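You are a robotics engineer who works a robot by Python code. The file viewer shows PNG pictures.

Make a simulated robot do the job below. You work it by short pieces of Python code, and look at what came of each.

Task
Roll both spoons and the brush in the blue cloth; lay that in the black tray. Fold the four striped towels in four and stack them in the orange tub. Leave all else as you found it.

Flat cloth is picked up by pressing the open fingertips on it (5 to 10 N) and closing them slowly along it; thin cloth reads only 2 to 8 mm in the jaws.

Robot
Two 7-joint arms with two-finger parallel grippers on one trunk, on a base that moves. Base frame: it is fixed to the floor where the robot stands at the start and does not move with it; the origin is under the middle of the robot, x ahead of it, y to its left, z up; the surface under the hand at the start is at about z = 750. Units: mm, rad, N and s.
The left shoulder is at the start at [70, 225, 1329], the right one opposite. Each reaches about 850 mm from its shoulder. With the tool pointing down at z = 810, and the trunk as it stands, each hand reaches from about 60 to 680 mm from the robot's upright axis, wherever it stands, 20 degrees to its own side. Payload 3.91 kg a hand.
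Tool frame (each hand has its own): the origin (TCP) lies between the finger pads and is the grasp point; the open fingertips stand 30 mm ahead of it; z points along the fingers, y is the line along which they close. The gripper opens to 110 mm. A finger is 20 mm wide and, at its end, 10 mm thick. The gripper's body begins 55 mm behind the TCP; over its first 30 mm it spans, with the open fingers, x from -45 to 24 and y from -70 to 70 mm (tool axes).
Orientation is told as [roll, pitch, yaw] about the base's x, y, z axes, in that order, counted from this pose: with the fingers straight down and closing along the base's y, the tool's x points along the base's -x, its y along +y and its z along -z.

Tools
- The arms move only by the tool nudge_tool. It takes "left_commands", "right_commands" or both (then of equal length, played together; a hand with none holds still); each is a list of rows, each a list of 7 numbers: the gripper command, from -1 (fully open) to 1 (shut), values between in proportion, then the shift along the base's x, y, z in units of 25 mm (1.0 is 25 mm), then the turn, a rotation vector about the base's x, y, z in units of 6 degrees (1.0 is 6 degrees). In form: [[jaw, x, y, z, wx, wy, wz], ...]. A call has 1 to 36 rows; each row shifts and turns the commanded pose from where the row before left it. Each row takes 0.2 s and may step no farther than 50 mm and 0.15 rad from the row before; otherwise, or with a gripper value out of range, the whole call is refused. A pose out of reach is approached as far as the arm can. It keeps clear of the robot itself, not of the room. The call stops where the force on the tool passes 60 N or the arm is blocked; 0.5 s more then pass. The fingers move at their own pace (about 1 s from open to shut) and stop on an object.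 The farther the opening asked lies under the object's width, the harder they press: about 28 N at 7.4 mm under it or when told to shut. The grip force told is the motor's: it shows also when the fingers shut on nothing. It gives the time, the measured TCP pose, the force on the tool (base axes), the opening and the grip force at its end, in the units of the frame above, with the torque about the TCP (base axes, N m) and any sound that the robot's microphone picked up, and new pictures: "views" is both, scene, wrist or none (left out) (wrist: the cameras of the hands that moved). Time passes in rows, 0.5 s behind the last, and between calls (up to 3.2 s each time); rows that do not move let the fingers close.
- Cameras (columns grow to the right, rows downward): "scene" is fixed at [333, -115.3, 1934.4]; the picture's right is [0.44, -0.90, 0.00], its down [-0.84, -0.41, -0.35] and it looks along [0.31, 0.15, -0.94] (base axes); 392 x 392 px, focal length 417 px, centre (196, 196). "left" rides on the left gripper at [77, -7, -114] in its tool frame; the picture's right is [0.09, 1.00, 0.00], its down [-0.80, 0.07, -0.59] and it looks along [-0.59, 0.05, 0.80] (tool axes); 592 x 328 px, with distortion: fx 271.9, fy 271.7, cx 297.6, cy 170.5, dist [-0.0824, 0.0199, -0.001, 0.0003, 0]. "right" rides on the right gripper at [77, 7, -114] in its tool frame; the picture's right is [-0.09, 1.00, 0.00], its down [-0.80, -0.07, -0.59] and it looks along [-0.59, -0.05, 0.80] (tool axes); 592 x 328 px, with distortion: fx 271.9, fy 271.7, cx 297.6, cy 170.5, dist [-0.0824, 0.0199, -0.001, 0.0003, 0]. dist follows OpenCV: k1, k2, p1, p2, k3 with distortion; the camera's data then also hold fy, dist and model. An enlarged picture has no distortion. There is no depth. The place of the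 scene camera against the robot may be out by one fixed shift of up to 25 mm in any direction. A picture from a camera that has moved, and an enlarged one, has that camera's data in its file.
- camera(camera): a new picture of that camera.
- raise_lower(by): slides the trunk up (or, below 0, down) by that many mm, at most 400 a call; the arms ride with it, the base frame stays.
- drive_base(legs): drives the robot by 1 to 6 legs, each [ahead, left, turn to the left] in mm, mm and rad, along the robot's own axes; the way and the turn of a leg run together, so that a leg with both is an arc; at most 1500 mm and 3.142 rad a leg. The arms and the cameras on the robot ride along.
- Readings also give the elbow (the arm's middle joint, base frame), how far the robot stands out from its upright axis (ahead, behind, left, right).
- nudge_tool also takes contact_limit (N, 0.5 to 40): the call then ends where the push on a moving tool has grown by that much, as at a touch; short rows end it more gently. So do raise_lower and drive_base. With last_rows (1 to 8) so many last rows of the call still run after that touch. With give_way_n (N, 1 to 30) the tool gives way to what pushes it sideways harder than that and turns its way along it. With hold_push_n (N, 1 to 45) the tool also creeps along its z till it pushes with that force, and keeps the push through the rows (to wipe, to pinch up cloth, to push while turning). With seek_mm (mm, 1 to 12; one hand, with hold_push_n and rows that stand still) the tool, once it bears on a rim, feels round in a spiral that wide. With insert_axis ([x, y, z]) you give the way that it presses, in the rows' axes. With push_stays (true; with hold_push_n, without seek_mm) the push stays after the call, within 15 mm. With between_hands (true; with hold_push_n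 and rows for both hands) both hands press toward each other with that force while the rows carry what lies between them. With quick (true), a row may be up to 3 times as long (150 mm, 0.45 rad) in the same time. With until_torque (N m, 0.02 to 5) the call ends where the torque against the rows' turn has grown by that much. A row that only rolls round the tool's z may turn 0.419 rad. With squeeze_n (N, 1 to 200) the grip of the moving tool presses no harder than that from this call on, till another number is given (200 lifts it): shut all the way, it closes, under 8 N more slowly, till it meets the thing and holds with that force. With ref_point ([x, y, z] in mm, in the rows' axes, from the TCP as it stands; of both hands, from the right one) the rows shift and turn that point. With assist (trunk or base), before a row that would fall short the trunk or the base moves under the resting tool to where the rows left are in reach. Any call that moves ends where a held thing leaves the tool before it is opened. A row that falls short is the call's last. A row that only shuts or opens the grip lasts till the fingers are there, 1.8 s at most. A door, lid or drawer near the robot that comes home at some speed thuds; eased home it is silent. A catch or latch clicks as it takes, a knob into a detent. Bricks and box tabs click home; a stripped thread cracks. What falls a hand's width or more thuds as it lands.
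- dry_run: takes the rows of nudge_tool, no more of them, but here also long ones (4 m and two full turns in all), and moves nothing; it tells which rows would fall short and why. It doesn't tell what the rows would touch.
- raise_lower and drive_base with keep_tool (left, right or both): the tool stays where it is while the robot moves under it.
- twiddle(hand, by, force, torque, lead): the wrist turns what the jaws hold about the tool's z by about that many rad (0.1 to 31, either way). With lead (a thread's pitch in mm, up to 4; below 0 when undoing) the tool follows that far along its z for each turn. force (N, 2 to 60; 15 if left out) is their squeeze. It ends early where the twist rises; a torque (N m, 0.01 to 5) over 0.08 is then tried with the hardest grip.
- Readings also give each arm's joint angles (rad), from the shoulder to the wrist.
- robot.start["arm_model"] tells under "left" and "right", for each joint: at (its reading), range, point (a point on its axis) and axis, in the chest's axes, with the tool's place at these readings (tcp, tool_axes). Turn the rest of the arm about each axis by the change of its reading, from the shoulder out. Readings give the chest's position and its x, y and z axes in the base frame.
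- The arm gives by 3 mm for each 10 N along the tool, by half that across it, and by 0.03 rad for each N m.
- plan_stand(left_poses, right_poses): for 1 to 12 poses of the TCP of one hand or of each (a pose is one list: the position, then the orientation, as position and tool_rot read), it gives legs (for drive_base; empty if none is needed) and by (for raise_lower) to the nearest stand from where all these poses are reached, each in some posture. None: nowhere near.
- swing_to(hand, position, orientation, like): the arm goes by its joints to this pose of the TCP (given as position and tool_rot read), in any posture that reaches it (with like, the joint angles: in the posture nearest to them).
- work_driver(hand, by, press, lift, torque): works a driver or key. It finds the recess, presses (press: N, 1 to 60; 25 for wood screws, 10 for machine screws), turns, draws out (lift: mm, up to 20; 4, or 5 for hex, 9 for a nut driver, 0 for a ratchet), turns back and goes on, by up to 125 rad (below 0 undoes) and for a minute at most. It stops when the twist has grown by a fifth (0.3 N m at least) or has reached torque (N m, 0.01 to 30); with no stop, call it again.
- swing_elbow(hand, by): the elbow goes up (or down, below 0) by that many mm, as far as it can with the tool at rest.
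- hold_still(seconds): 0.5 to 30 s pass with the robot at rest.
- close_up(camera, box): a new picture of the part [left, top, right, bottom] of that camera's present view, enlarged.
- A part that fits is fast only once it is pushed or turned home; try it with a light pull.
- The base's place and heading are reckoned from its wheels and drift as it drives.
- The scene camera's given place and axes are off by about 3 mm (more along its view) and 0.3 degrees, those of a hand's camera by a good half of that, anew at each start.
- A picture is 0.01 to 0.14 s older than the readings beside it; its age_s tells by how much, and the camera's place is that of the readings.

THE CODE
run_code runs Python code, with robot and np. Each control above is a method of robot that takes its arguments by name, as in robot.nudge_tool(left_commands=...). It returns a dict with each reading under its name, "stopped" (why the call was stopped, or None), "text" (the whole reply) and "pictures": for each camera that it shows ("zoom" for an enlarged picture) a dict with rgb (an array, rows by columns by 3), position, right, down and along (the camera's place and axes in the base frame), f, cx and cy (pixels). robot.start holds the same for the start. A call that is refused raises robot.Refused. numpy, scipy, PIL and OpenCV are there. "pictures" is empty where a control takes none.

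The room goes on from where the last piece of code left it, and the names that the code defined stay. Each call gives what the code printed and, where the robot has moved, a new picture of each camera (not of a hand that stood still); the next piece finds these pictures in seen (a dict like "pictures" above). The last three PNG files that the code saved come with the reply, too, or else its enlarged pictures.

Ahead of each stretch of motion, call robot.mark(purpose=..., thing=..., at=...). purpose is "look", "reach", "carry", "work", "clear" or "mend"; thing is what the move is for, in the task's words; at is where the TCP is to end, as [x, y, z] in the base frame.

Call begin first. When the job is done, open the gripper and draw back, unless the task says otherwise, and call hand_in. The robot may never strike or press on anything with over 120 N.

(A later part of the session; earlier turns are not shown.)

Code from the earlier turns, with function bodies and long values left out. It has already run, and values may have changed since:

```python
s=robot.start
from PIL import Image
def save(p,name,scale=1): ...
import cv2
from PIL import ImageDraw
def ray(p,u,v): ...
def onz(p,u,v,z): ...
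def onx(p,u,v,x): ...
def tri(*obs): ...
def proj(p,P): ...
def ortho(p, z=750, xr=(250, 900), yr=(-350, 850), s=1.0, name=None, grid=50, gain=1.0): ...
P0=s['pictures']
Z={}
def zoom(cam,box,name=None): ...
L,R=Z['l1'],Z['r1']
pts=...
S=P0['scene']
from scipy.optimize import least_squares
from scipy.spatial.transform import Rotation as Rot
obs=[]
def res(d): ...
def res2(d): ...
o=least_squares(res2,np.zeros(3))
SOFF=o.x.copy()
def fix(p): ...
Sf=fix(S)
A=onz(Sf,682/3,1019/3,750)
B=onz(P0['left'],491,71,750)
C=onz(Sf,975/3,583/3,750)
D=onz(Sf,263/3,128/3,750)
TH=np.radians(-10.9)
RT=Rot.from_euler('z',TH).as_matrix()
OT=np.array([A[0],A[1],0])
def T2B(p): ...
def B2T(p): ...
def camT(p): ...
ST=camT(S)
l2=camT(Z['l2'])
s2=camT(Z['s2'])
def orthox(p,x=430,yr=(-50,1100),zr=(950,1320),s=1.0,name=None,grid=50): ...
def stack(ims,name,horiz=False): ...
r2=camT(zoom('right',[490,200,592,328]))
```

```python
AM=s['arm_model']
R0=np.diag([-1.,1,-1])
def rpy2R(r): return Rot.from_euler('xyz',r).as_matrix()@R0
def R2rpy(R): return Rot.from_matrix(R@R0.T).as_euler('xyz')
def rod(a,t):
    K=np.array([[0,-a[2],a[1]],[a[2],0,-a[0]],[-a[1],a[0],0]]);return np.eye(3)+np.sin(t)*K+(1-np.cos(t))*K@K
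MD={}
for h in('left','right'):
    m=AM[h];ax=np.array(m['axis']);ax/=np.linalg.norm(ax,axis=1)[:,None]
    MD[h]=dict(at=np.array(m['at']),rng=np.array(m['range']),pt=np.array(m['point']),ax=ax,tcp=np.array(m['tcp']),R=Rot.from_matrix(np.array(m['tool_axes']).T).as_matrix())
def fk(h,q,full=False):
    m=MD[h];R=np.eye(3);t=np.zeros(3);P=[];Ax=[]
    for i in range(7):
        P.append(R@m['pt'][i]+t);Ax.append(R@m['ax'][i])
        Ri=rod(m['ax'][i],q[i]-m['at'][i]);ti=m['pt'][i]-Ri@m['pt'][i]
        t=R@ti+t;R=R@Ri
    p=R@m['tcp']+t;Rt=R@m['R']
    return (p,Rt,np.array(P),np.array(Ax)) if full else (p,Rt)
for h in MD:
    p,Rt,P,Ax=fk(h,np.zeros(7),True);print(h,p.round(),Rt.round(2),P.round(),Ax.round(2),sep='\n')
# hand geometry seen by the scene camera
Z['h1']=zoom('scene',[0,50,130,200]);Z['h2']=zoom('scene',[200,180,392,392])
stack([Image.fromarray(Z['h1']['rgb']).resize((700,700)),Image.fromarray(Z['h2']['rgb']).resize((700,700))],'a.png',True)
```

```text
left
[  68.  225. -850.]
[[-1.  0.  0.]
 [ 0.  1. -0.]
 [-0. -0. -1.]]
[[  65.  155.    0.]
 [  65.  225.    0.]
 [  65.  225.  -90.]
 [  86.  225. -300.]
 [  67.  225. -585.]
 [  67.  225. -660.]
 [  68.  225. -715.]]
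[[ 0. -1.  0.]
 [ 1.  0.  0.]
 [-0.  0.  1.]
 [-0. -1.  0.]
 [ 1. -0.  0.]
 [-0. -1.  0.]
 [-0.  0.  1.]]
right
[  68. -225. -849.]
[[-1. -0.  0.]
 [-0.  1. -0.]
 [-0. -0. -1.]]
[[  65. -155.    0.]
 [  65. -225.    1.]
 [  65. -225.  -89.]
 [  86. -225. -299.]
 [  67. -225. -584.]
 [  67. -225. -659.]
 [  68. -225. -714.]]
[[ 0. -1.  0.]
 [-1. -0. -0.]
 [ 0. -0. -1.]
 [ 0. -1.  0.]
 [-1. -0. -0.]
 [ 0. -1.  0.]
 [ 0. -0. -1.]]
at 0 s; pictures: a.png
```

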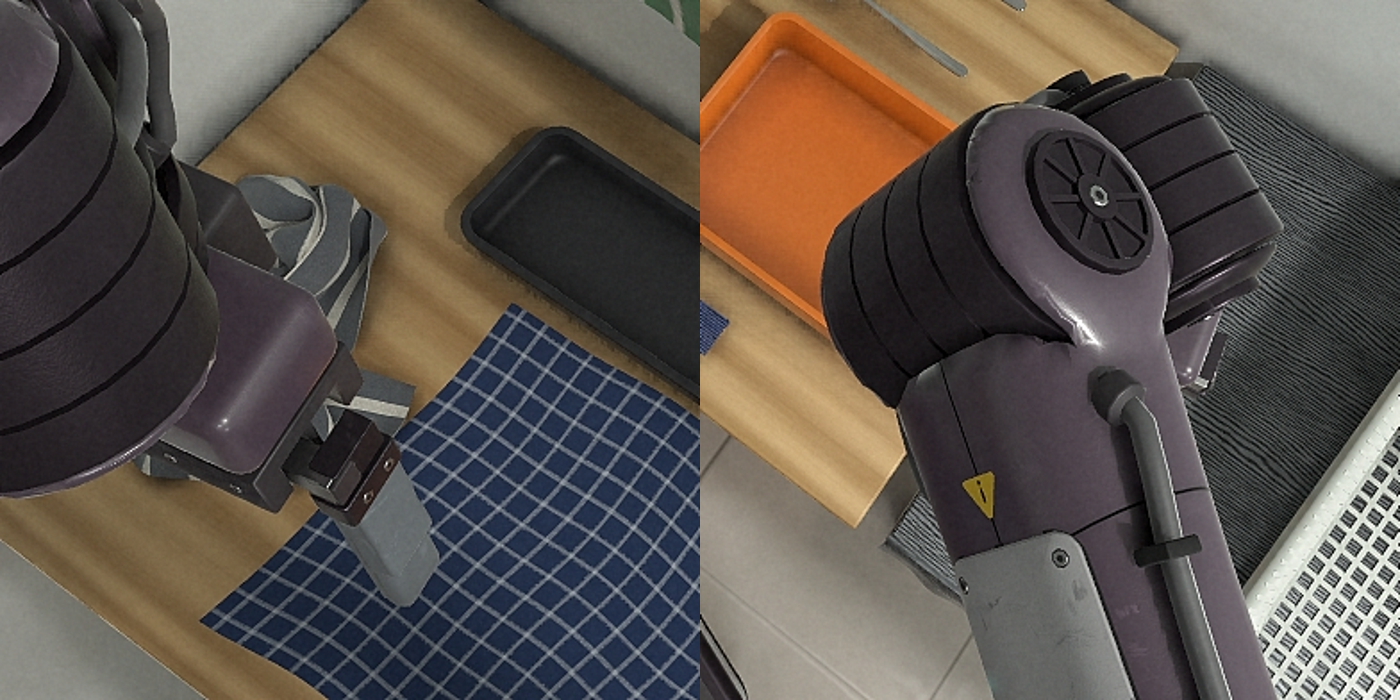

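```python
# gripper body corners in tool frame, from left cam
lp=P0['left'];Rl=rpy2R(s['left_tool_rot']);pl=np.array(s['left_position'])
def intool(u,v,axis,val):
    o,d=ray(lp,u,v);o=Rl.T@(o-pl);d=Rl.T@d;return (o+d*(val-o[axis])/d[axis]).round(1)
print('rail block',intool(131,189,2,-55),intool(476,211,2,-55),intool(131,189,0,24),intool(476,211,0,24),intool(98,236,0,24),intool(505,258,0,24))
print('tip',intool(206,112,1,-55),intool(395,126,1,55),intool(209,140,1,-55),intool(386,145,1,55))
def Rtool(yaw=0,lean=0,side=0):
    # table frame. yaw about z (deg); lean>0: fingers point forward (+X), hand toward the robot; side>0: fingers point to +Y
    return Rot.from_euler('x',side,degrees=True).as_matrix()@Rot.from_euler('y',-lean,degrees=True).as_matrix()@Rot.from_euler('z',yaw,degrees=True).as_matrix()@R0
def ik(h,p,R,q0,iters=60,null=0.0):
    m=MD[h];q=q0.copy();lo,hi=m['rng'].T;mid=(lo+hi)/2
    for it in range(iters):
        pp,RR,P,Ax=fk(h,q,True)
        e=np.r_[(p-pp)/300,Rot.from_matrix(R@RR.T).as_rotvec()]
        if np.linalg.norm(e)<1e-3 and (null==0 or it>15):break
        J=np.r_[np.cross(Ax,pp-P).T/300,Ax.T]
        free=np.ones(7)
        for k in range(3):
            Jf=J*free;Ji=Jf.T@np.linalg.inv(Jf@Jf.T+1e-4*np.eye(6))
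            dq=Ji@e
            if null: dq=dq+free*((np.eye(7)-Ji@Jf)@(-null*((q-mid)/(hi-lo)*2)**3))
            hit=((q+dq>hi)&(q>hi-1e-6))|((q+dq<lo)&(q<lo+1e-6))
            if not hit.any():break
            free[hit]=0
        n=np.abs(dq).max()
        if n>0.3:dq*=0.3/n
        q=np.clip(q+dq,lo,hi)
    pp,RR=fk(h,q);return q,np.linalg.norm(p-pp),np.linalg.norm(Rot.from_matrix(R@RR.T).as_rotvec())
rng=np.random.default_rng(0)
def family(h,pT,RTl,stand,n=40):
    c=np.array([stand[0]+5,stand[1],stand[2]]);Rs=Rot.from_euler('z',stand[3] if len(stand)>3 else 0,degrees=True).as_matrix()
    out=[];lo,hi=MD[h]['rng'].T
    for i in range(n):
        q,ep,er=ik(h,Rs.T@(np.array(pT)-c),Rs.T@RTl,lo+(hi-lo)*rng.random(7))
        if ep<1 and er<0.01:
            P=fk(h,q,True)[2]@Rs.T+c;out.append((q,P[3],np.minimum(q-lo,hi-q).min()))
    out.sort(key=lambda a:a[1][2]);return out
def show(name,h,pT,RTl,stand,n=40):
    f=family(h,pT,RTl,stand,n)
    if not f:print(name,h,'none');return
    b=max(f,key=lambda a:a[2])
    print(name,h,len(f),'elbow z',f[0][1].round(),f[-1][1].round(),'best',b[0].round(2),b[1].round(),round(b[2],2))
for st in [(-270,400,1100),(-270,400,1200)]:
    print(st)
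    show('farspoon','right',(465,250,781),Rtool(90,15),st)
    show('nearspoon','right',(385,250,781),Rtool(90,0),st)
    show('brush','right',(53,280,781),Rtool(90,0),st)
    show('faredge','right',(330,470,781),Rtool(90,0),st)
    show('faredge','left',(330,640,781),Rtool(-90,0),st)
    show('nearedge','right',(40,470,781),Rtool(90,0),st)
    show('nearedge','left',(40,640,781),Rtool(-90,0),st)
    show('tray','right',(410,510,790),Rtool(90,20),st)
    show('tray','left',(410,670,790),Rtool(-90,20),st)
```

```text
rail block [ 21.8 -51.6 -55. ] [ 22.1  55.  -55. ] [ 24.  -49.8 -57.3] [ 24.   52.9 -57.1] [ 24.  -49.5 -74.5] [ 24.   51.7 -74.3]
tip [  5.9 -55.   33.2] [10.8 55.  24.8] [-13.  -55.   32.8] [-4.4 55.  28.8]
(-270, 400, 1100)
farspoon right 20 elbow z [ 60. 196. 952.] [  97.  224. 1096.] best [ 1.11  0.02 -0.24  0.49 -0.69 -1.27 -0.76] [ 78. 175. 986.] 0.42
nearspoon right 24 elbow z [ 32. 205. 912.] [  98.  182. 1138.] best [ 0.89 -0.1   0.11  0.84 -0.73 -1.79 -0.84] [ 46. 202. 929.] 0.22
brush right 4 elbow z [  41.   -3. 1081.] [  47.    6. 1127.] best [ 1.7   0.66 -1.93  2.26 -1.29 -0.09  1.57] [  47.    6. 1127.] 0.18
faredge right 2 elbow z [ 16. 297. 931.] [ 17. 299. 933.] best [ 0.84 -0.4  -0.36  0.83  0.13 -1.74 -1.17] [ 16. 297. 931.] 0.01
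faredge left 20 elbow z [-14. 630. 864.] [  79.  554. 1188.] best [ 1.72  0.47 -2.1   1.11 -1.21  0.32  0.66] [  74.  745. 1131.] 0.26
nearedge right 9 elbow z [  99.  193. 1078.] [  92.  213. 1163.] best [ 1.8  -0.07 -1.94  1.88 -1.14  0.11  1.93] [  92.  213. 1163.] 0.33
nearedge left 15 elbow z [ -76.  898. 1079.] [ -24.  785. 1284.] best [ 2.09  1.06 -2.4   2.39 -1.14 -0.09  1.2 ] [ -56.  881. 1166.] 0.13
tray right none
tray left 23 elbow z [ -1. 639. 875.] [  85.  571. 1181.] best [ 0.66  0.05  0.12  1.23 -0.22 -1.54 -1.47] [ -1. 641. 876.] 0.45
(-270, 400, 1200)
farspoon right none
nearspoon right 21 elbow z [  29.  207. 1008.] [  92.  213. 1140.] best [ 1.01  0.01 -0.23  0.39 -0.85 -1.3  -0.63] [  65.  175. 1059.] 0.35
brush right 12 elbow z [-281.  161.  911.] [  50.   14. 1154.] best [ 1.41  0.63 -1.99  2.06 -1.17 -0.34  1.39] [  50.   14. 1154.] 0.3
faredge right 12 elbow z [  20.  298. 1036.] [  58.  298. 1106.] best [ 1.14 -0.39 -0.41  0.09 -0.63 -1.19 -0.46] [  57.  297. 1104.] 0.01
faredge left 23 elbow z [-30. 630. 953.] [  95.  569. 1215.] best [ 1.51  0.38 -2.15  0.94 -1.04  0.3   0.65] [  83.  722. 1174.] 0.42
nearedge right 10 elbow z [-163.  184.  902.] [  59.  305. 1281.] best [ 1.35 -0.02 -1.89  1.66 -1.27 -0.25  1.69] [  91.  201. 1129.] 0.19
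nearedge left 12 elbow z [-316.  640.  923.] [  38.  784. 1293.] best [-0.47  0.05 -0.02  2.22  0.2  -1.76 -1.73] [-316.  640.  923.] 0.25
tray right none
tray left 19 elbow z [-14. 636. 964.] [  98.  586. 1205.] best [ 0.72  0.28 -0.19  0.9  -0.8  -1.1  -0.74] [  6. 705. 996.] 0.67
at 0 s; pictures: none, as the robot has not moved
```

```python
QD=np.array([0.5,0.15,0,1.2,0,-1.6,0.])
def ikd(h,pT,RTl,stand,q0=None):
    c=np.array([stand[0]+5,stand[1],stand[2]]);Rs=Rot.from_euler('z',stand[3] if len(stand)>3 else 0,degrees=True).as_matrix()
    q,ep,er=ik(h,Rs.T@(np.array(pT)-c),Rs.T@RTl,QD if q0 is None else q0,iters=40)
    lo,hi=MD[h]['rng'].T
    return q,ep,er,fk(h,q,True)[2][3]@Rs.T+c,np.minimum(q-lo,hi-q).min()
keys=[('farsp','right',(465,250,781),Rtool(90,10)),('nearsp','right',(385,250,781),Rtool(90,0)),('brush','right',(53,280,781),Rtool(90,0)),
('put','right',(247,600,781),Rtool(90,0)),('feR','right',(330,470,781),Rtool(90,0)),('feL','left',(330,640,781),Rtool(-90,0)),
('neR','right',(40,470,781),Rtool(90,0)),('neL','left',(40,640,781),Rtool(-90,0)),('upR','right',(240,470,980),Rtool(90,0)),('trR','right',(410,510,790),Rtool(90,20)),('trL','left',(410,670,790),Rtool(-90,20))]
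for X in(-275,-230,-190):
  for Y in(520,560):
    for z in(1100,1160,1220):
        o=[]
        for n,h,p,Rr in keys:
            q,ep,er,el,mg=ikd(h,p,Rr,(X,Y,z));o.append(f"{n}:{mg:.2f}" if ep<1 and er<.01 else f"{n}:X{ep:.0f}")
        print(X,Y,z,' '.join(o))
```

```text
-275 520 1100 farsp:0.21 nearsp:0.23 brush:X35 put:0.00 feR:0.13 feL:0.08 neR:X47 neL:X42 upR:X160 trR:0.26 trL:0.41
-275 520 1160 farsp:X6 nearsp:0.43 brush:0.04 put:0.05 feR:0.20 feL:0.25 neR:0.04 neL:0.06 upR:X121 trR:0.28 trL:0.47
-275 520 1220 farsp:X29 nearsp:0.39 brush:0.14 put:0.10 feR:0.25 feL:0.34 neR:0.23 neL:0.25 upR:X55 trR:0.26 trL:0.51
-275 560 1100 farsp:0.11 nearsp:0.25 brush:X38 put:0.03 feR:0.10 feL:0.11 neR:X46 neL:X47 upR:X164 trR:0.31 trL:0.37
-275 560 1160 farsp:X14 nearsp:0.46 brush:0.00 put:0.10 feR:0.24 feL:0.23 neR:0.05 neL:0.05 upR:X125 trR:0.35 trL:0.43
-275 560 1220 farsp:X33 nearsp:0.31 brush:0.09 put:0.16 feR:0.30 feL:0.29 neR:0.24 neL:0.24 upR:X63 trR:0.35 trL:0.45
-230 520 1100 farsp:0.46 nearsp:0.07 brush:X11 put:0.00 feR:0.03 feL:0.00 neR:X58 neL:X31 upR:X105 trR:0.27 trL:0.37
-230 520 1160 farsp:0.57 nearsp:0.26 brush:0.00 put:0.07 feR:0.18 feL:0.15 neR:0.07 neL:0.11 upR:X135 trR:0.32 trL:0.46
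-230 520 1220 farsp:0.36 nearsp:0.47 brush:0.11 put:0.13 feR:0.25 feL:0.31 neR:0.25 neL:0.30 upR:X77 trR:0.35 trL:0.54
-230 560 1100 farsp:0.49 nearsp:0.09 brush:X17 put:0.00 feR:0.01 feL:0.01 neR:X43 neL:X48 upR:X156 trR:0.31 trL:0.35
-230 560 1160 farsp:0.56 nearsp:0.27 brush:0.00 put:0.11 feR:0.17 feL:0.17 neR:0.09 neL:0.08 upR:X142 trR:0.37 trL:0.43
-230 560 1220 farsp:0.27 nearsp:0.49 brush:0.03 put:0.18 feR:0.29 feL:0.28 neR:0.28 neL:0.27 upR:X85 trR:0.42 trL:0.49
-190 520 1100 farsp:0.31 nearsp:0.00 brush:X25 put:0.00 feR:0.00 feL:X8 neR:X51 neL:X16 upR:X205 trR:0.27 trL:0.33
-190 520 1160 farsp:0.51 nearsp:0.15 brush:0.00 put:0.09 feR:0.13 feL:0.10 neR:0.10 neL:0.09 upR:X138 trR:0.35 trL:0.44
-190 520 1220 farsp:0.59 nearsp:0.36 brush:0.10 put:0.16 feR:0.24 feL:0.28 neR:0.29 neL:0.25 upR:X100 trR:0.40 trL:0.54
-190 560 1100 farsp:0.33 nearsp:0.00 brush:X21 put:X10 feR:X4 feL:X4 neR:X16 neL:X28 upR:X191 trR:0.30 trL:0.32
-190 560 1160 farsp:0.53 nearsp:0.16 brush:0.01 put:0.10 feR:0.11 feL:0.11 neR:0.13 neL:0.13 upR:X139 trR:0.39 trL:0.43
-190 560 1220 farsp:0.64 nearsp:0.37 brush:0.00 put:0.20 feR:0.27 feL:0.26 neR:0.28 neL:0.30 upR:X102 trR:0.46 trL:0.52
at 0 s; pictures: none, as the robot has not moved
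```

```python
for h,p,Rr in [('left',(300,225,1020),Rtool(0,20)),('right',(420,-240,1060),Rtool(90,25)),('right',(420,-240,1060),Rtool(45,25))]:
    q,ep,er,el,mg=ikd(h,p,Rr,(0,0,1329));print(h,q.round(2),ep,er,el.round(),mg,R2rpy(Rr).round(3))
    q0=np.array(s[h+'_joint angles'])
    for t in np.linspace(0,1,9):
        pp,RR,P,_=fk(h,q0+(q-q0)*t,True);c=np.array([5,0,1329])
        print('  ',(pp+c).round(),RR[:,2].round(2),'elbow',(P[3]+c).round())
print(robot.dry_run(right_commands=[[-1,0,0,-8,0,0,0],[-1,-4,0,-6,0,0,15]])['text'])
print(robot.plan_stand(right_poses=[list(T2B((465,250,781)))+list(R2rpy(RT@Rtool(90,10))),list(T2B((247,600,781)))+list(R2rpy(RT@Rtool(90,0)))]))
```

```text
left [-0.15  0.84 -0.74  2.51  1.47 -1.76 -0.42] 20.47888946269642 0.02421618043772145 [  54.  440. 1120.] 0.0 [ 0.    -0.349  0.   ]
   [ 473.  182. 1402.] [ 0.01 -0.   -1.  ] elbow [ 181.  268. 1605.]
   [ 517.  108. 1241.] [-0.01 -0.03 -1.  ] elbow [ 269.  289. 1546.]
   [ 493.  -26. 1132.] [ 0.   -0.39 -0.92] elbow [ 327.  311. 1459.]
   [ 448. -146. 1132.] [ 0.06 -0.81 -0.59] elbow [ 349.  333. 1361.]
   [ 452. -176. 1198.] [ 0.34 -0.93 -0.15] elbow [ 333.  355. 1264.]
   [ 501.  -96. 1226.] [ 0.75 -0.67  0.01] elbow [ 285.  377. 1184.]
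   [ 516.   43. 1169.] [ 0.94 -0.24 -0.25] elbow [ 213.  399. 1130.]
   [ 446.  166. 1072.] [ 0.74  0.04 -0.67] elbow [ 132.  420. 1109.]
   [ 316.  225. 1008.] [ 0.32  0.   -0.95] elbow [  54.  440. 1120.]
right [-0.08 -0.35  0.3   2.37 -0.62 -1.81 -1.4 ] 0.0033216912116934534 1.5469459452223192e-05 [  67. -127. 1045.] 0.05058181694013675 [-0.436  0.     1.571]
   [ 469. -189. 1328.] [ 0.01 -0.   -1.  ] elbow [ 199. -333. 1578.]
   [ 471.  -68. 1229.] [ 0.08 -0.02 -1.  ] elbow [ 280. -302. 1530.]
   [ 413.   76. 1174.] [ 0.12  0.24 -0.96] elbow [ 339. -272. 1455.]
   [ 330.  201. 1207.] [ 0.07  0.64 -0.77] elbow [ 368. -244. 1362.]
   [ 299.  255. 1318.] [ 0.1   0.92 -0.37] elbow [ 363. -217. 1264.]
   [ 366.  209. 1419.] [ 0.38  0.93 -0.01] elbow [ 325. -193. 1173.]
   [ 485.   76. 1404.] [ 0.76  0.65 -0.02] elbow [ 257. -170. 1100.]
   [ 533.  -94. 1251.] [ 0.86  0.27 -0.44] elbow [ 167. -149. 1055.]
   [ 420. -240. 1060.] [ 0.42 -0.   -0.91] elbow [  67. -127. 1045.]
right [-0.14 -0.21  0.18  2.38 -0.33 -1.79 -0.73] 0.000896021929864729 1.0579524023236487e-06 [  51. -167. 1035.] 0.13513728183419316 [-0.319 -0.303  0.835]
   [ 469. -189. 1328.] [ 0.01 -0.   -1.  ] elbow [ 199. -333. 1578.]
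   [ 474.  -69. 1224.] [ 0.07  0.01 -1.  ] elbow [ 281. -308. 1527.]
   [ 419.   77. 1167.] [ 0.09  0.29 -0.95] elbow [ 339. -283. 1450.]
   [ 342.  202. 1201.] [ 0.05  0.68 -0.73] elbow [ 367. -260. 1355.]
   [ 318.  254. 1308.] [ 0.12  0.94 -0.32] elbow [ 361. -239. 1255.]
   [ 387.  206. 1400.] [0.42 0.91 0.  ] elbow [ 320. -219. 1163.]
   [ 496.   72. 1378.] [ 0.79  0.61 -0.05] elbow [ 249. -201. 1089.]
   [ 531.  -96. 1232.] [ 0.85  0.24 -0.47] elbow [ 155. -184. 1044.]
   [ 420. -240. 1060.] [ 0.42 -0.   -0.91] elbow [  51. -167. 1035.]
every row is in reach
{'stopped': None, 'text': 'legs: [[375.0, 225.0, 0.0]]\nby: -100.0', 'legs': [[375.0, 225.0, 0.0]], 'by': -100.0, 'pictures': {}}
at 0 s; pictures: scene
```

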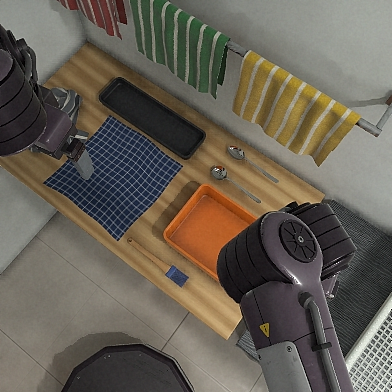

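```python
ST8={'r':s}
def upd(r):
    d=dict(ST8['r']);d.update({k:v for k,v in r.items() if k not in('pictures',)});ST8['r']=d;return r
def rep(r=None):
    d=ST8['r']
    print('t',d['time'],'stopped',d['stopped'],'base',d['robot x, y, heading'],'chestT',B2T(d['chest position']).round())
    for h in('left','right'):
        print(h,'T',B2T(d[h+'_position']).round(1),'zax',(RT.T@rpy2R(d[h+'_tool_rot']))[:,2].round(2),'F',d[h+'_ft_force'],'w',d[h+'_gripper_width'],'g',d[h+'_grip_force'],'el',B2T(d[h+'_elbow']).round(),'q',np.round(d[h+'_joint angles'],2))
p=(350,235,990);Rr=Rtool(0,20)
q,ep,er,el,mg=ikd('left',p,Rr,(0,0,1329));print(q.round(2),ep,el,mg)
robot.mark(purpose='reach',thing='blue cloth',at=list(p))
try:
    r=upd(robot.swing_to(hand='left',position=list(p),orientation=list(R2rpy(Rr)),like=list(q)));print(r['text']);rep()
except robot.Refused as e: print('refused',e)
```

```text
[-0.51 -0.05  0.05  2.45 -0.01 -1.59 -0.06] 0.011373761015110541 [ -56.94531913  209.83943479 1057.25119648] 0.06770561809581466
time: 7.2
left_position: [350.4, 235.0, 989.3]
left_tool_rot: [0.0, -0.347, 0.004]
left_ft_force: [-0.3, 1.1, -0.7]
left_torque: [-0.17, -0.18, 0.0]
left_gripper_width: 110.0
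left_grip_force: 0.1
left_joint angles: [-0.511, -0.056, 0.049, 2.452, -0.016, -1.59, -0.056]
left_elbow: [-59.0, 209.0, 1058.0]
right_position: [474.0, -189.1, 1324.4]
right_tool_rot: [0.0, 0.002, 0.0]
right_ft_force: [-0.4, 0.7, 1.6]
right_torque: [-0.14, 0.04, -0.08]
right_gripper_width: 110.0
right_grip_force: 0.1
right_joint angles: [2.704, 0.412, -2.381, 1.649, -1.354, 0.965, 2.48]
right_elbow: [202.0, -333.0, 1577.0]
trunk travel left (down, up): [-824.0, 116.0]
robot x, y, heading: [-0.5, -5.4, -0.001]
stands out: [530.0, 260.0, 300.0, 410.0]
chest position: [3.2, -0.1, 1328.8]
chest axes: [[1.0, 0.0, -0.0024], [0.0, 1.0, 0.0001], [0.0024, -0.0001, 1.0]]
t 7.2 stopped None base [-0.5, -5.4, -0.001] chestT [-413.  120. 1329.]
left T [-116.6  416.1  989.3] zax [ 0.33  0.07 -0.94] F [-0.3, 1.1, -0.7] w 110.0 g 0.1 el [-514.  313. 1058.] q [-0.51 -0.06  0.05  2.45 -0.02 -1.59 -0.06]
right T [  85.    23.1 1324.4] zax [-0. -0. -1.] F [-0.4, 0.7, 1.6] w 110.0 g 0.1 el [-155. -170. 1577.] q [ 2.7   0.41 -2.38  1.65 -1.35  0.96  2.48]
at 7 s; pictures: scene, left
```

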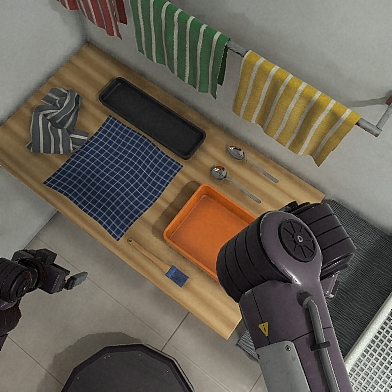

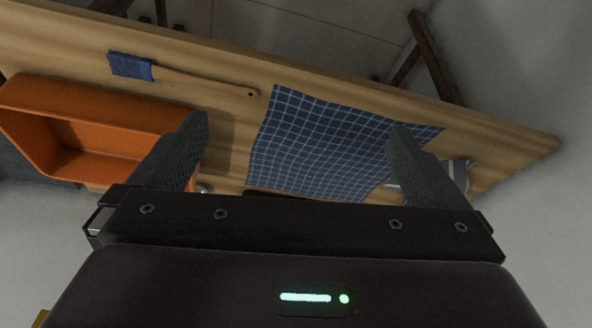

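```python
lz=camT(zoom('left',[60,0,540,150]));I=Image.fromarray(np.clip(lz['rgb']*1.8,0,255).astype(np.uint8)).resize((1184,656));I.save('a.png')
ortho(camT(seen['left']),z=0,xr=(-100,600),yr=(-150,1050),name='b.png',gain=2.2,s=0.9)
g0=camT(zoom('scene',[10,70,110,170]));Z['grey0']=g0
ortho(g0,xr=(50,400),yr=(650,1000),s=2.4,name='c.png',gain=1.3)
```

```text
at 7 s; pictures: a.png, b.png, c.png
```

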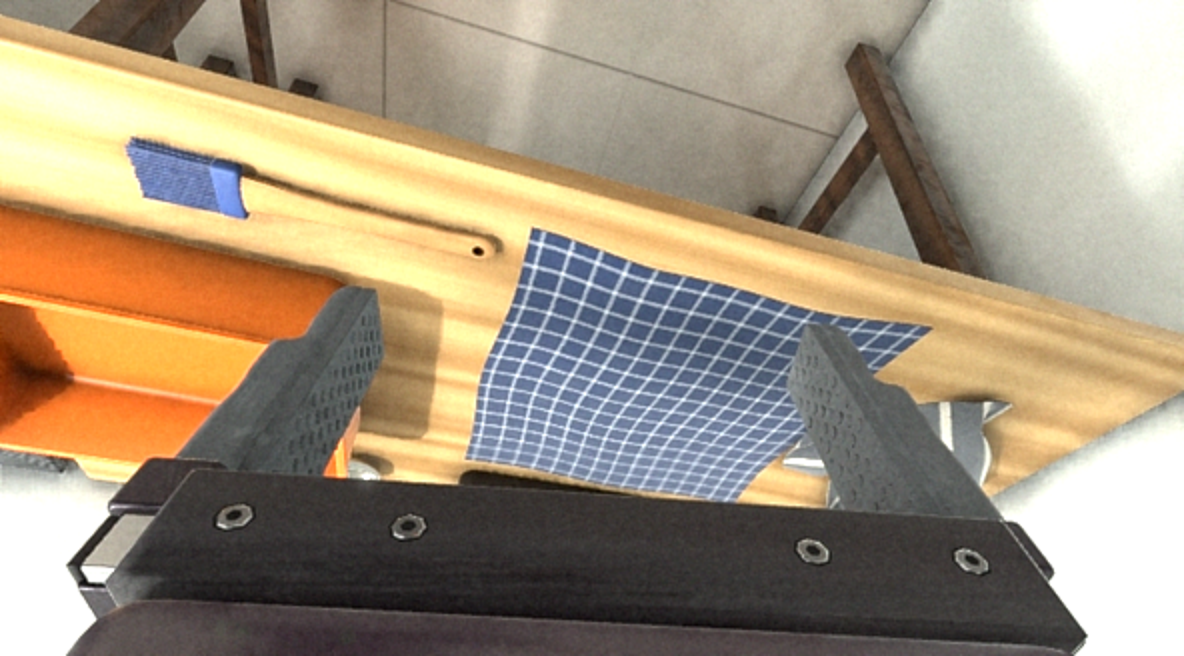

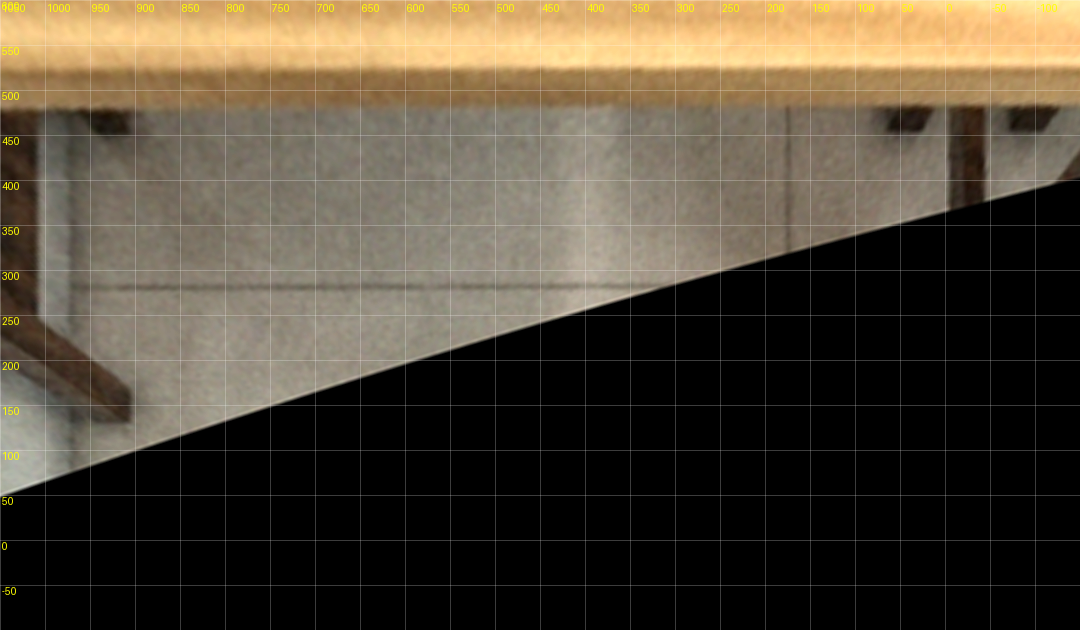

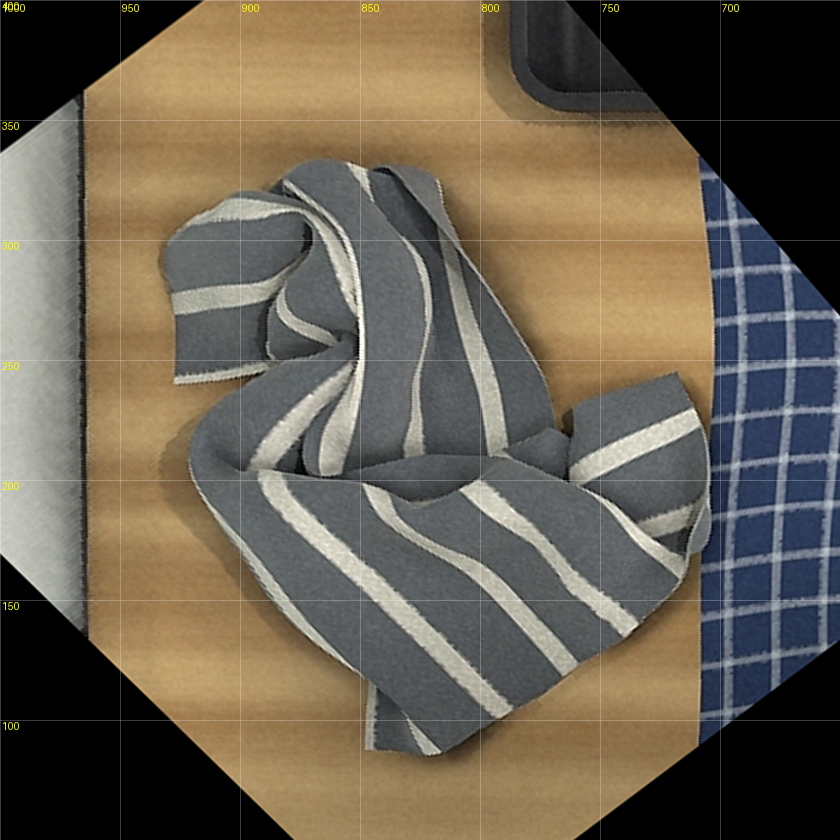

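```python
p=(440,-290,1010);Rr=Rtool(80,22)
q,ep,er,el,mg=ikd('right',p,Rr,(0,0,1329));print(q.round(2),ep,el,mg)
robot.mark(purpose='reach',thing='spoon',at=list(p))
try:
    r=upd(robot.swing_to(hand='right',position=list(p),orientation=list(R2rpy(Rr)),like=list(q)));rep();print(r['stands out'])
except robot.Refused as e: print('refused',e)
```

```text
[ 0.02 -0.35  0.51  2.18 -0.68 -1.73 -1.32] 0.06363966942576608 [  94.15436885 -132.22037554 1044.50074281] 0.05517371495606649
refused it found no way there; nothing moved
at 7 s; pictures: scene
```

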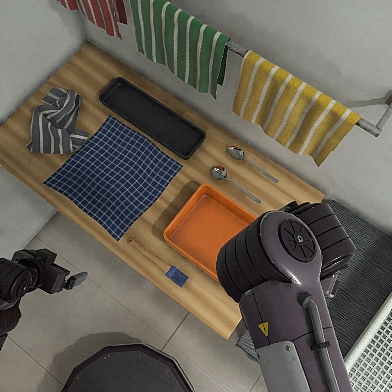

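```python
def ikj2(h,pT,RTl,stand,j2):
    c=np.array([stand[0]+5,stand[1],stand[2]]);lo,hi=MD[h]['rng'].T
    def f(q):
        pp,RR=fk(h,q);return np.r_[(pp+c-pT)/100,Rot.from_matrix(RTl@RR.T).as_rotvec()*3,(q[1]-j2)*0.05]
    o=least_squares(f,np.clip(QD,lo+.01,hi-.01),bounds=(lo,hi));q=o.x
    return q,np.linalg.norm(o.fun[:6]),fk(h,q,True)[2][3]+c
done=False
for p,Rr in [((410,-270,990),Rtool(75,20)),((390,-240,980),Rtool(45,20)),((360,-235,985),Rtool(0,20))]:
    q,e,el=ikj2('right',np.array(p),Rr,(0,0,1329),0.08);print(q.round(2),e,el)
    robot.mark(purpose='reach',thing='spoon',at=list(p))
    try:
        r=upd(robot.swing_to(hand='right',position=list(p),orientation=list(R2rpy(Rr)),like=list(q)));rep();print(r['stands out']);break
    except robot.Refused as e: print('refused',e)
```

```text
[-0.23  0.08 -0.01  2.25  0.57 -1.69 -1.83] 1.6063489945308025e-11 [  21.67605851 -248.57197797 1033.7725094 ]
t 15.0 stopped None base [-0.5, -5.4, -0.001] chestT [-414.  119. 1329.]
left T [-115.8  416.   989.7] zax [ 0.33  0.06 -0.94] F [-0.7, 1.6, -1.0] w 110.0 g 0.0 el [-512.  315. 1057.] q [-0.5  -0.05  0.05  2.45 -0.02 -1.59 -0.05]
right T [ 37.9 -67.9 990.5] zax [ 0.34  0.06 -0.94] F [-1.4, -0.5, 2.5] w 110.0 g 0.0 el [-349. -124. 1034.] q [-0.23  0.09 -0.02  2.26  0.57 -1.68 -1.82]
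[480.0, 260.0, 300.0, 370.0]
at 15 s; pictures: scene, right
```

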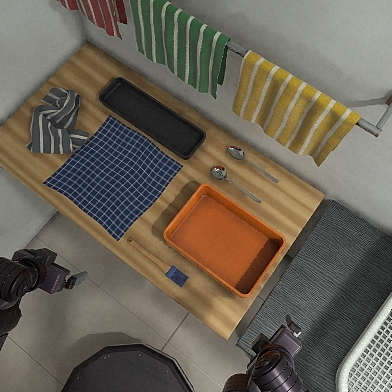

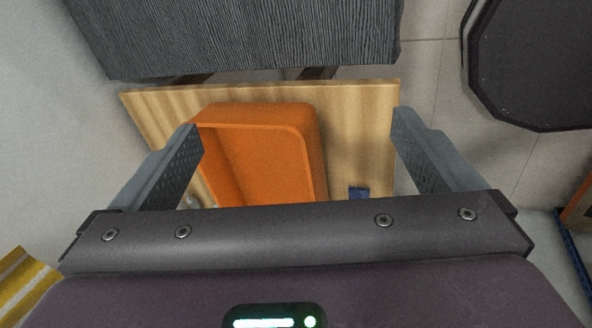

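```python
def smap(xr,yr,z=750,s=2.0,name=None,gain=1.2,grid=50,tile=200):
    # sharp top-down map from scene zooms
    X=np.array([[x,y,zz] for x in xr for y in yr for zz in (z,)],float)
    uv=proj(ST,X);lo=uv.min(0);hi=uv.max(0);c=(lo+hi)/2;hw=max((hi-lo).max()/2,33)
    c=np.clip(c,hw,392-hw) if hw<196 else np.array([196,196]);hw=min(hw,196)
    p=camT(zoom('scene',[c[0]-hw,c[1]-hw,c[0]+hw,c[1]+hw]))
    ST8['zs']=p
    return ortho(p,z=z,xr=xr,yr=yr,s=s,name=name,gain=gain,grid=grid)
Z['ref']=camT(robot.camera(camera='scene')['pictures']['scene'])
a=smap((340,530),(120,360),z=756,s=4,grid=20);Z['sp0']=ST8['zs']
b=smap((0,120),(165,405),z=758,s=4,grid=20);Z['br0']=ST8['zs']
stack([a,b],'a.png')
rc=camT(seen['right'])
print([onz(rc,u,v,0).round() for u,v in[(556,212),(562,245),(590,305)]])
rz=zoom('right',[450,130,592,328]);save(rz,'b.png',1.5)
smap((0,520),(380,820),z=752,s=2,name='c.png');Z['cl0']=ST8['zs']
```

```text
[array([-731.,  964.,    0.]), array([-847., 1202.,    0.]), array([-1198.,  1741.,     0.])]
at 15 s; pictures: a.png, b.png, c.png
```

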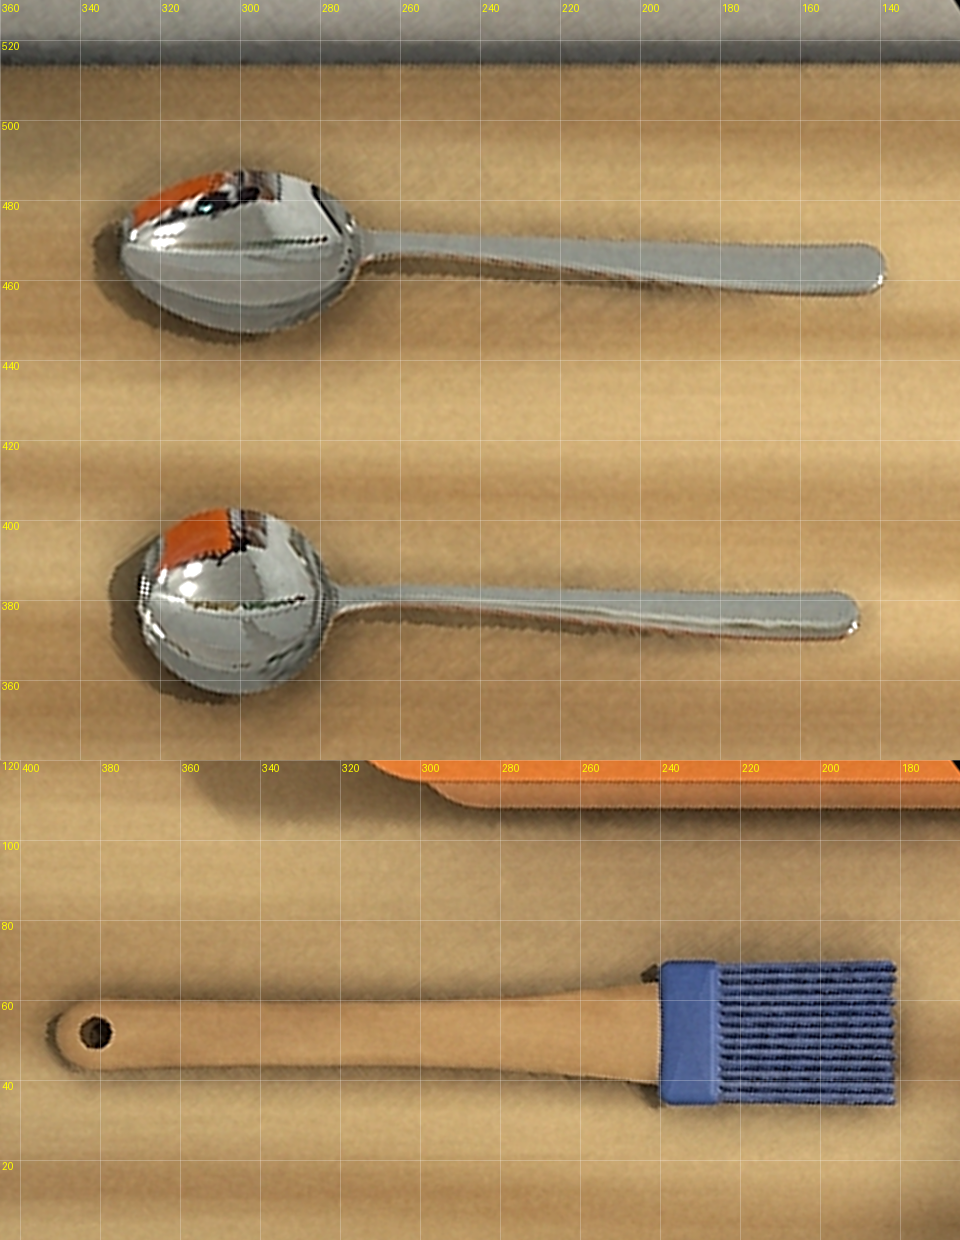

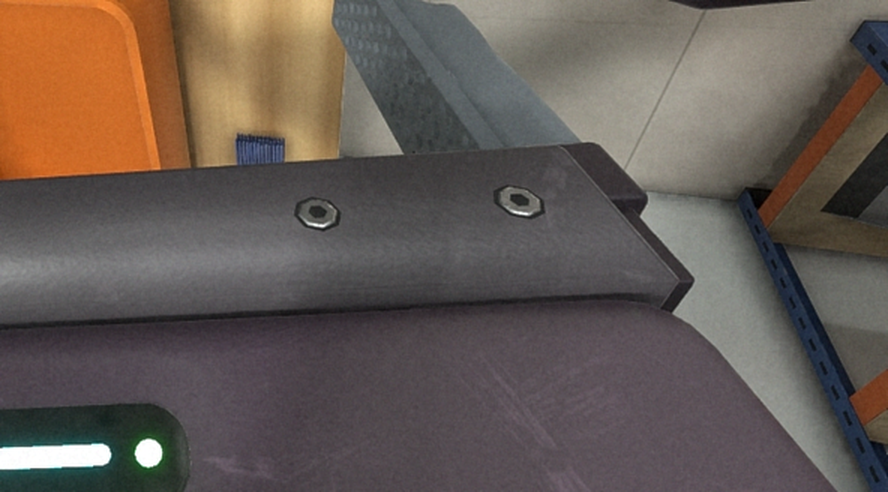

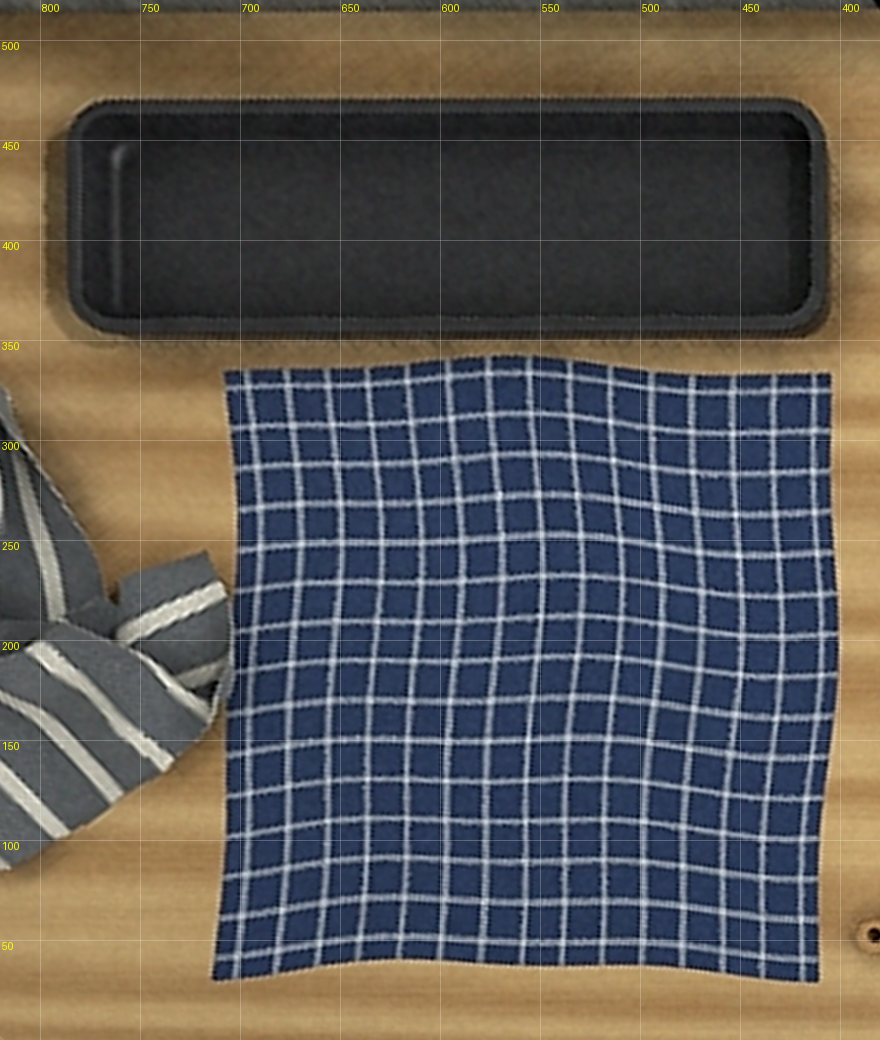

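```python
rp=seen['right']
for z in(400,600,750,900):
    print(z,[(x,proj(rp,[x,0,z]).round().tolist()) for x in(80,120,160,200,240)])
save(zoom('right',[400,0,592,150]),'a.png',1.5)
from scipy.interpolate import CubicSpline, PchipInterpolator
from scipy.spatial.transform import Slerp
HF={'R':RT.copy(),'O':OT.copy()}   # table frame as the robot reckons it (drifts with drives)
def hT2B(p): return np.asarray(p,float)@HF['R'].T+HF['O']
def hB2T(p): return (np.asarray(p,float)-HF['O'])@HF['R']
def camT(p):
    q=dict(p)
    if abs(p['position'][2]-1934.4)<1:
        q['position']=B2T(np.array(p['position'])+SOFF);M=RT
    else:
        q['position']=hB2T(p['position']);M=HF['R']
    for k in('right','down','along'):q[k]=np.array(q[k])@M
    return q
def pose(h):
    d=ST8['r'];R=HF['R'].T@rpy2R(d[h+'_tool_rot']);return hB2T(d[h+'_position'])+30*R[:,2],R   # fingertip
JW={'left':110.,'right':110.}
def rep():
    d=ST8['r']
    print('t',d['time'],'stopped',d['stopped'],'chestT',hB2T(d['chest position']).round())
    for h in('left','right'):
        p,R=pose(h)
        print(h,'tip',p.round(1),'z',R[:,2].round(2),'F',d[h+'_ft_force'],'w',d[h+'_gripper_width'],'g',d[h+'_grip_force'],'el',hB2T(d[h+'_elbow']).round(),'q',np.round(d[h+'_joint angles'],2))
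def plan(L=None,R=None,v=40,w=0.13,hold=0,acc=14):
    # waypoints: (tip, rot or None, opening or None[, speed of the stretch that ends there]); smooth curve, both hands in step
    H={h:W for h,W in(('left',L),('right',R)) if W}
    n=len(next(iter(H.values())));K=40;D={}
    for h,W in H.items():
        p,Rr=pose(h);ps=[p];Rs=[Rr];js=[JW[h]]
        for x in W:
            ps.append(ps[-1] if x[0] is None else np.array(x[0],float));Rs.append(Rs[-1] if x[1] is None else x[1]);js.append(js[-1] if x[2] is None else x[2])
        D[h]=[np.array(ps),Rot.from_matrix(np.array(Rs)),np.array(js,float)]
    sp=np.array([min([(W[i][3] if len(W[i])>3 else v) for W in H.values()]) for i in range(n)],float)
    seg=np.array([max(max(np.linalg.norm(d[0][i+1]-d[0][i]),(d[1][i+1]*d[1][i].inv()).magnitude()*v/w*0.6,3) for d in D.values()) for i in range(n)])
    kn=np.r_[0,np.cumsum(seg)];u=np.concatenate([np.linspace(kn[i],kn[i+1],K,endpoint=False) for i in range(n)]+[[kn[-1]]])
    F={}
    for h,d in D.items():
        pi=PchipInterpolator(kn,d[0]);sl=Slerp(kn,d[1])
        F[h]=(lambda t,pi=pi,sl=sl:(pi(t)-30*sl(t).as_matrix()[:,:,2],sl(t)))
    ds=np.zeros(len(u)-1);dr=np.zeros(len(u)-1)
    for h in D:
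        P,Q=F[h](u);ds=np.maximum(ds,np.linalg.norm(np.diff(P,axis=0),axis=1));dr=np.maximum(dr,(Q[1:]*Q[:-1].inv()).magnitude())
    dl=np.maximum(np.maximum(ds,dr*v/w),1e-3);vm=np.repeat(sp,K)
    vv=np.r_[4,np.minimum(vm[1:],vm[:-1]),4].astype(float);vv=np.minimum(vv,np.r_[vm,vm[-1]])
    for i in range(1,len(vv)):vv[i]=min(vv[i],np.sqrt(vv[i-1]**2+2*acc*dl[i-1]))
    for i in range(len(vv)-2,-1,-1):vv[i]=min(vv[i],np.sqrt(vv[i+1]**2+2*acc*dl[i]))
    t=np.r_[0,np.cumsum(dl/((vv[1:]+vv[:-1])/2))];N=max(1,int(np.ceil(t[-1])))
    uu=np.clip(np.interp(np.linspace(0,t[-1],N+1),t,u),0,kn[-1]);out={}
    for h in D:
        P,Q=F[h](uu);j=np.interp(uu,kn,D[h][2])[1:]
        dp=np.diff(P,axis=0)@HF['R'].T/25;dw=(Q[1:]*Q[:-1].inv()).as_rotvec()@HF['R'].T/np.radians(6)
        rows=np.c_[np.clip(1-j/55,-1,1),dp,dw].tolist()
        rows+= [[rows[-1][0],0,0,0,0,0,0]]*hold
        out[h]=dict(rows=rows,P=P,Q=Q,end=P[-1],jaw=D[h][2][-1])
    return out
def stand():
    d=ST8['r'];c=hB2T(d['chest position']);ax=HF['R'].T@np.array(d['chest axes']).T;return c,ax
def sim(pl,verbose=True):
    c,ax=stand()
    for h,o in pl.items():
        q=np.array(ST8['r'][h+'_joint angles']);lo,hi=MD[h]['rng'].T;E=[];el=[];mg=[]
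        for P,Q in zip(o['P'],o['Q']):
            q,ep,er=ik(h,ax.T@(P-c),ax.T@Q.as_matrix(),q,iters=25);E.append(ep+300*er);el.append(ax@fk(h,q,True)[2][3]+c);mg.append(np.minimum(q-lo,hi-q).min())
        el=np.array(el)
        if verbose:print(h,'rows',len(o['rows']),'maxerr',round(max(E),1),'margin',round(min(mg),2),'elbowY',el[:,1].min().round(),el[:,1].max().round(),'qend',q.round(2))
def dry(pl):
    n=len(next(iter(pl.values()))['rows'])
    if n>36:
        a={}
        for h,o in pl.items():
            idx=np.unique(np.linspace(0,len(o['P'])-1,36).round().astype(int));P=o['P'][idx];Q=o['Q'][idx]
            a[h+'_commands']=np.c_[np.full(len(idx)-1,o['rows'][-1][0]),np.diff(P,axis=0)@HF['R'].T/25,(Q[1:]*Q[:-1].inv()).as_rotvec()@HF['R'].T/np.radians(6)].tolist()
    else:a={h+'_commands':o['rows'] for h,o in pl.items()}
    return robot.dry_run(**a)['text']
def run(pl,purpose=None,thing=None,check=True,**kw):
    if check:
        t=dry(pl)
        if 'every row is in reach' not in t: raise RuntimeError(t)
    if purpose: robot.mark(purpose=purpose,thing=thing,at=hT2B(list(pl.values())[-1]['end']).round().tolist())
    n=len(next(iter(pl.values()))['rows']);k=int(np.ceil(n/36));cuts=np.linspace(0,n,k+1).round().astype(int)
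    for a,b in zip(cuts[:-1],cuts[1:]):
        r=upd(robot.nudge_tool(**{h+'_commands':o['rows'][a:b] for h,o in pl.items()},**kw))
        for h,o in pl.items():JW[h]=55*(1-o['rows'][b-1][0])
        if r['stopped']:print('STOP',r['stopped']);break
    for line in r['text'].split('\n'):
        if any(x in line for x in('sound','heard','short','thud')):print(line)
    return r
def jaws(L=None,R=None,n=4,**kw):
    a={}
    for h,wv in(('left',L),('right',R)):
        if wv is not None:
            ws=np.full(n,wv) if np.isscalar(wv) else np.array(wv)
            a[h+'_commands']=[[float(1-x/55),0,0,0,0,0,0] for x in ws];JW[h]=float(ws[-1])
    return upd(robot.nudge_tool(**a,**kw))
def legto(X,Y,hd=0):
    x,y,th=ST8['r']['robot x, y, heading'];g=hT2B([X,Y,0]);dth=np.arctan2(HF['R'][1,0],HF['R'][0,0])+np.radians(hd)-th
    d=Rot.from_euler('z',-th).apply([g[0]-x,g[1]-y,0])[:2]
    V=np.eye(2) if abs(dth)<1e-4 else np.array([[np.sin(dth),-(1-np.cos(dth))],[1-np.cos(dth),np.sin(dth)]])/dth
    return [*map(float,np.linalg.solve(V,d)),float(dth)]
print(legto(-205,545));rep()
```

```text
400 [(80, [569.0, 74.0]), (120, [546.0, 78.0]), (160, [524.0, 81.0]), (200, [503.0, 84.0]), (240, [483.0, 87.0])]
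600 [(80, [618.0, 124.0]), (120, [585.0, 127.0]), (160, [555.0, 130.0]), (200, [527.0, 132.0]), (240, [501.0, 135.0])]
750 [(80, [688.0, 190.0]), (120, [636.0, 191.0]), (160, [593.0, 191.0]), (200, [555.0, 192.0]), (240, [521.0, 193.0])]
900 [(80, [927.0, 354.0]), (120, [761.0, 321.0]), (160, [669.0, 306.0]), (200, [605.0, 298.0]), (240, [553.0, 292.0])]
[250.89903220303478, 410.0492080314645, -0.18924088846738193]
t 15.0 stopped None chestT [-414.  119. 1329.]
left tip [-105.8  417.9  961.5] z [ 0.33  0.06 -0.94] F [-0.7, 1.6, -1.0] w 110.0 g 0.0 el [-512.  315. 1057.] q [-0.5  -0.05  0.05  2.45 -0.02 -1.59 -0.05]
right tip [ 48.1 -66.  962.3] z [ 0.34  0.06 -0.94] F [-1.4, -0.5, 2.5] w 110.0 g 0.0 el [-349. -124. 1034.] q [-0.23  0.09 -0.02  2.26  0.57 -1.68 -1.82]
at 15 s; pictures: a.png
```

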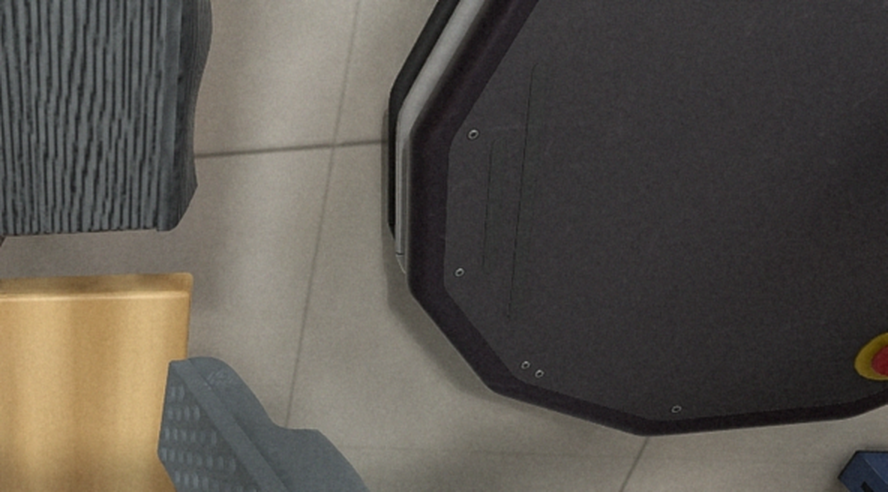

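```python
robot.mark(purpose='reach',thing='brush',at=hT2B([205,275,900]).round().tolist())
r=upd(robot.drive_base(legs=[legto(-205,545)]));print(r['stopped'],r['robot x, y, heading'])
r=upd(robot.raise_lower(by=-75));rep()
def cam(c): return camT(robot.camera(camera=c)['pictures'][c])
lc=cam('left');rc=cam('right')
ortho(lc,z=752,xr=(0,520),yr=(400,1000),s=1.5,name='a.png',gain=1.3);ortho(rc,z=752,xr=(0,520),yr=(100,700),s=1.5,name='b.png')
```

```text
None [294.1, 393.9, -0.192]
t 19.8 stopped None chestT [-203.  556. 1254.]
left tip [155.2 793.2 887.3] z [ 0.34  0.   -0.94] F [0.5, 0.5, -0.8] w 110.0 g 0.2 el [-263.  766.  982.] q [-0.5  -0.05  0.05  2.45 -0.02 -1.6  -0.05]
right tip [217.2 288.6 887.8] z [ 0.35 -0.   -0.94] F [-0.2, -1.6, 1.1] w 110.0 g 0.1 el [-183.  306.  958.] q [-0.23  0.09 -0.01  2.26  0.57 -1.69 -1.82]
at 20 s; pictures: scene, right, left, a.png, b.png
```

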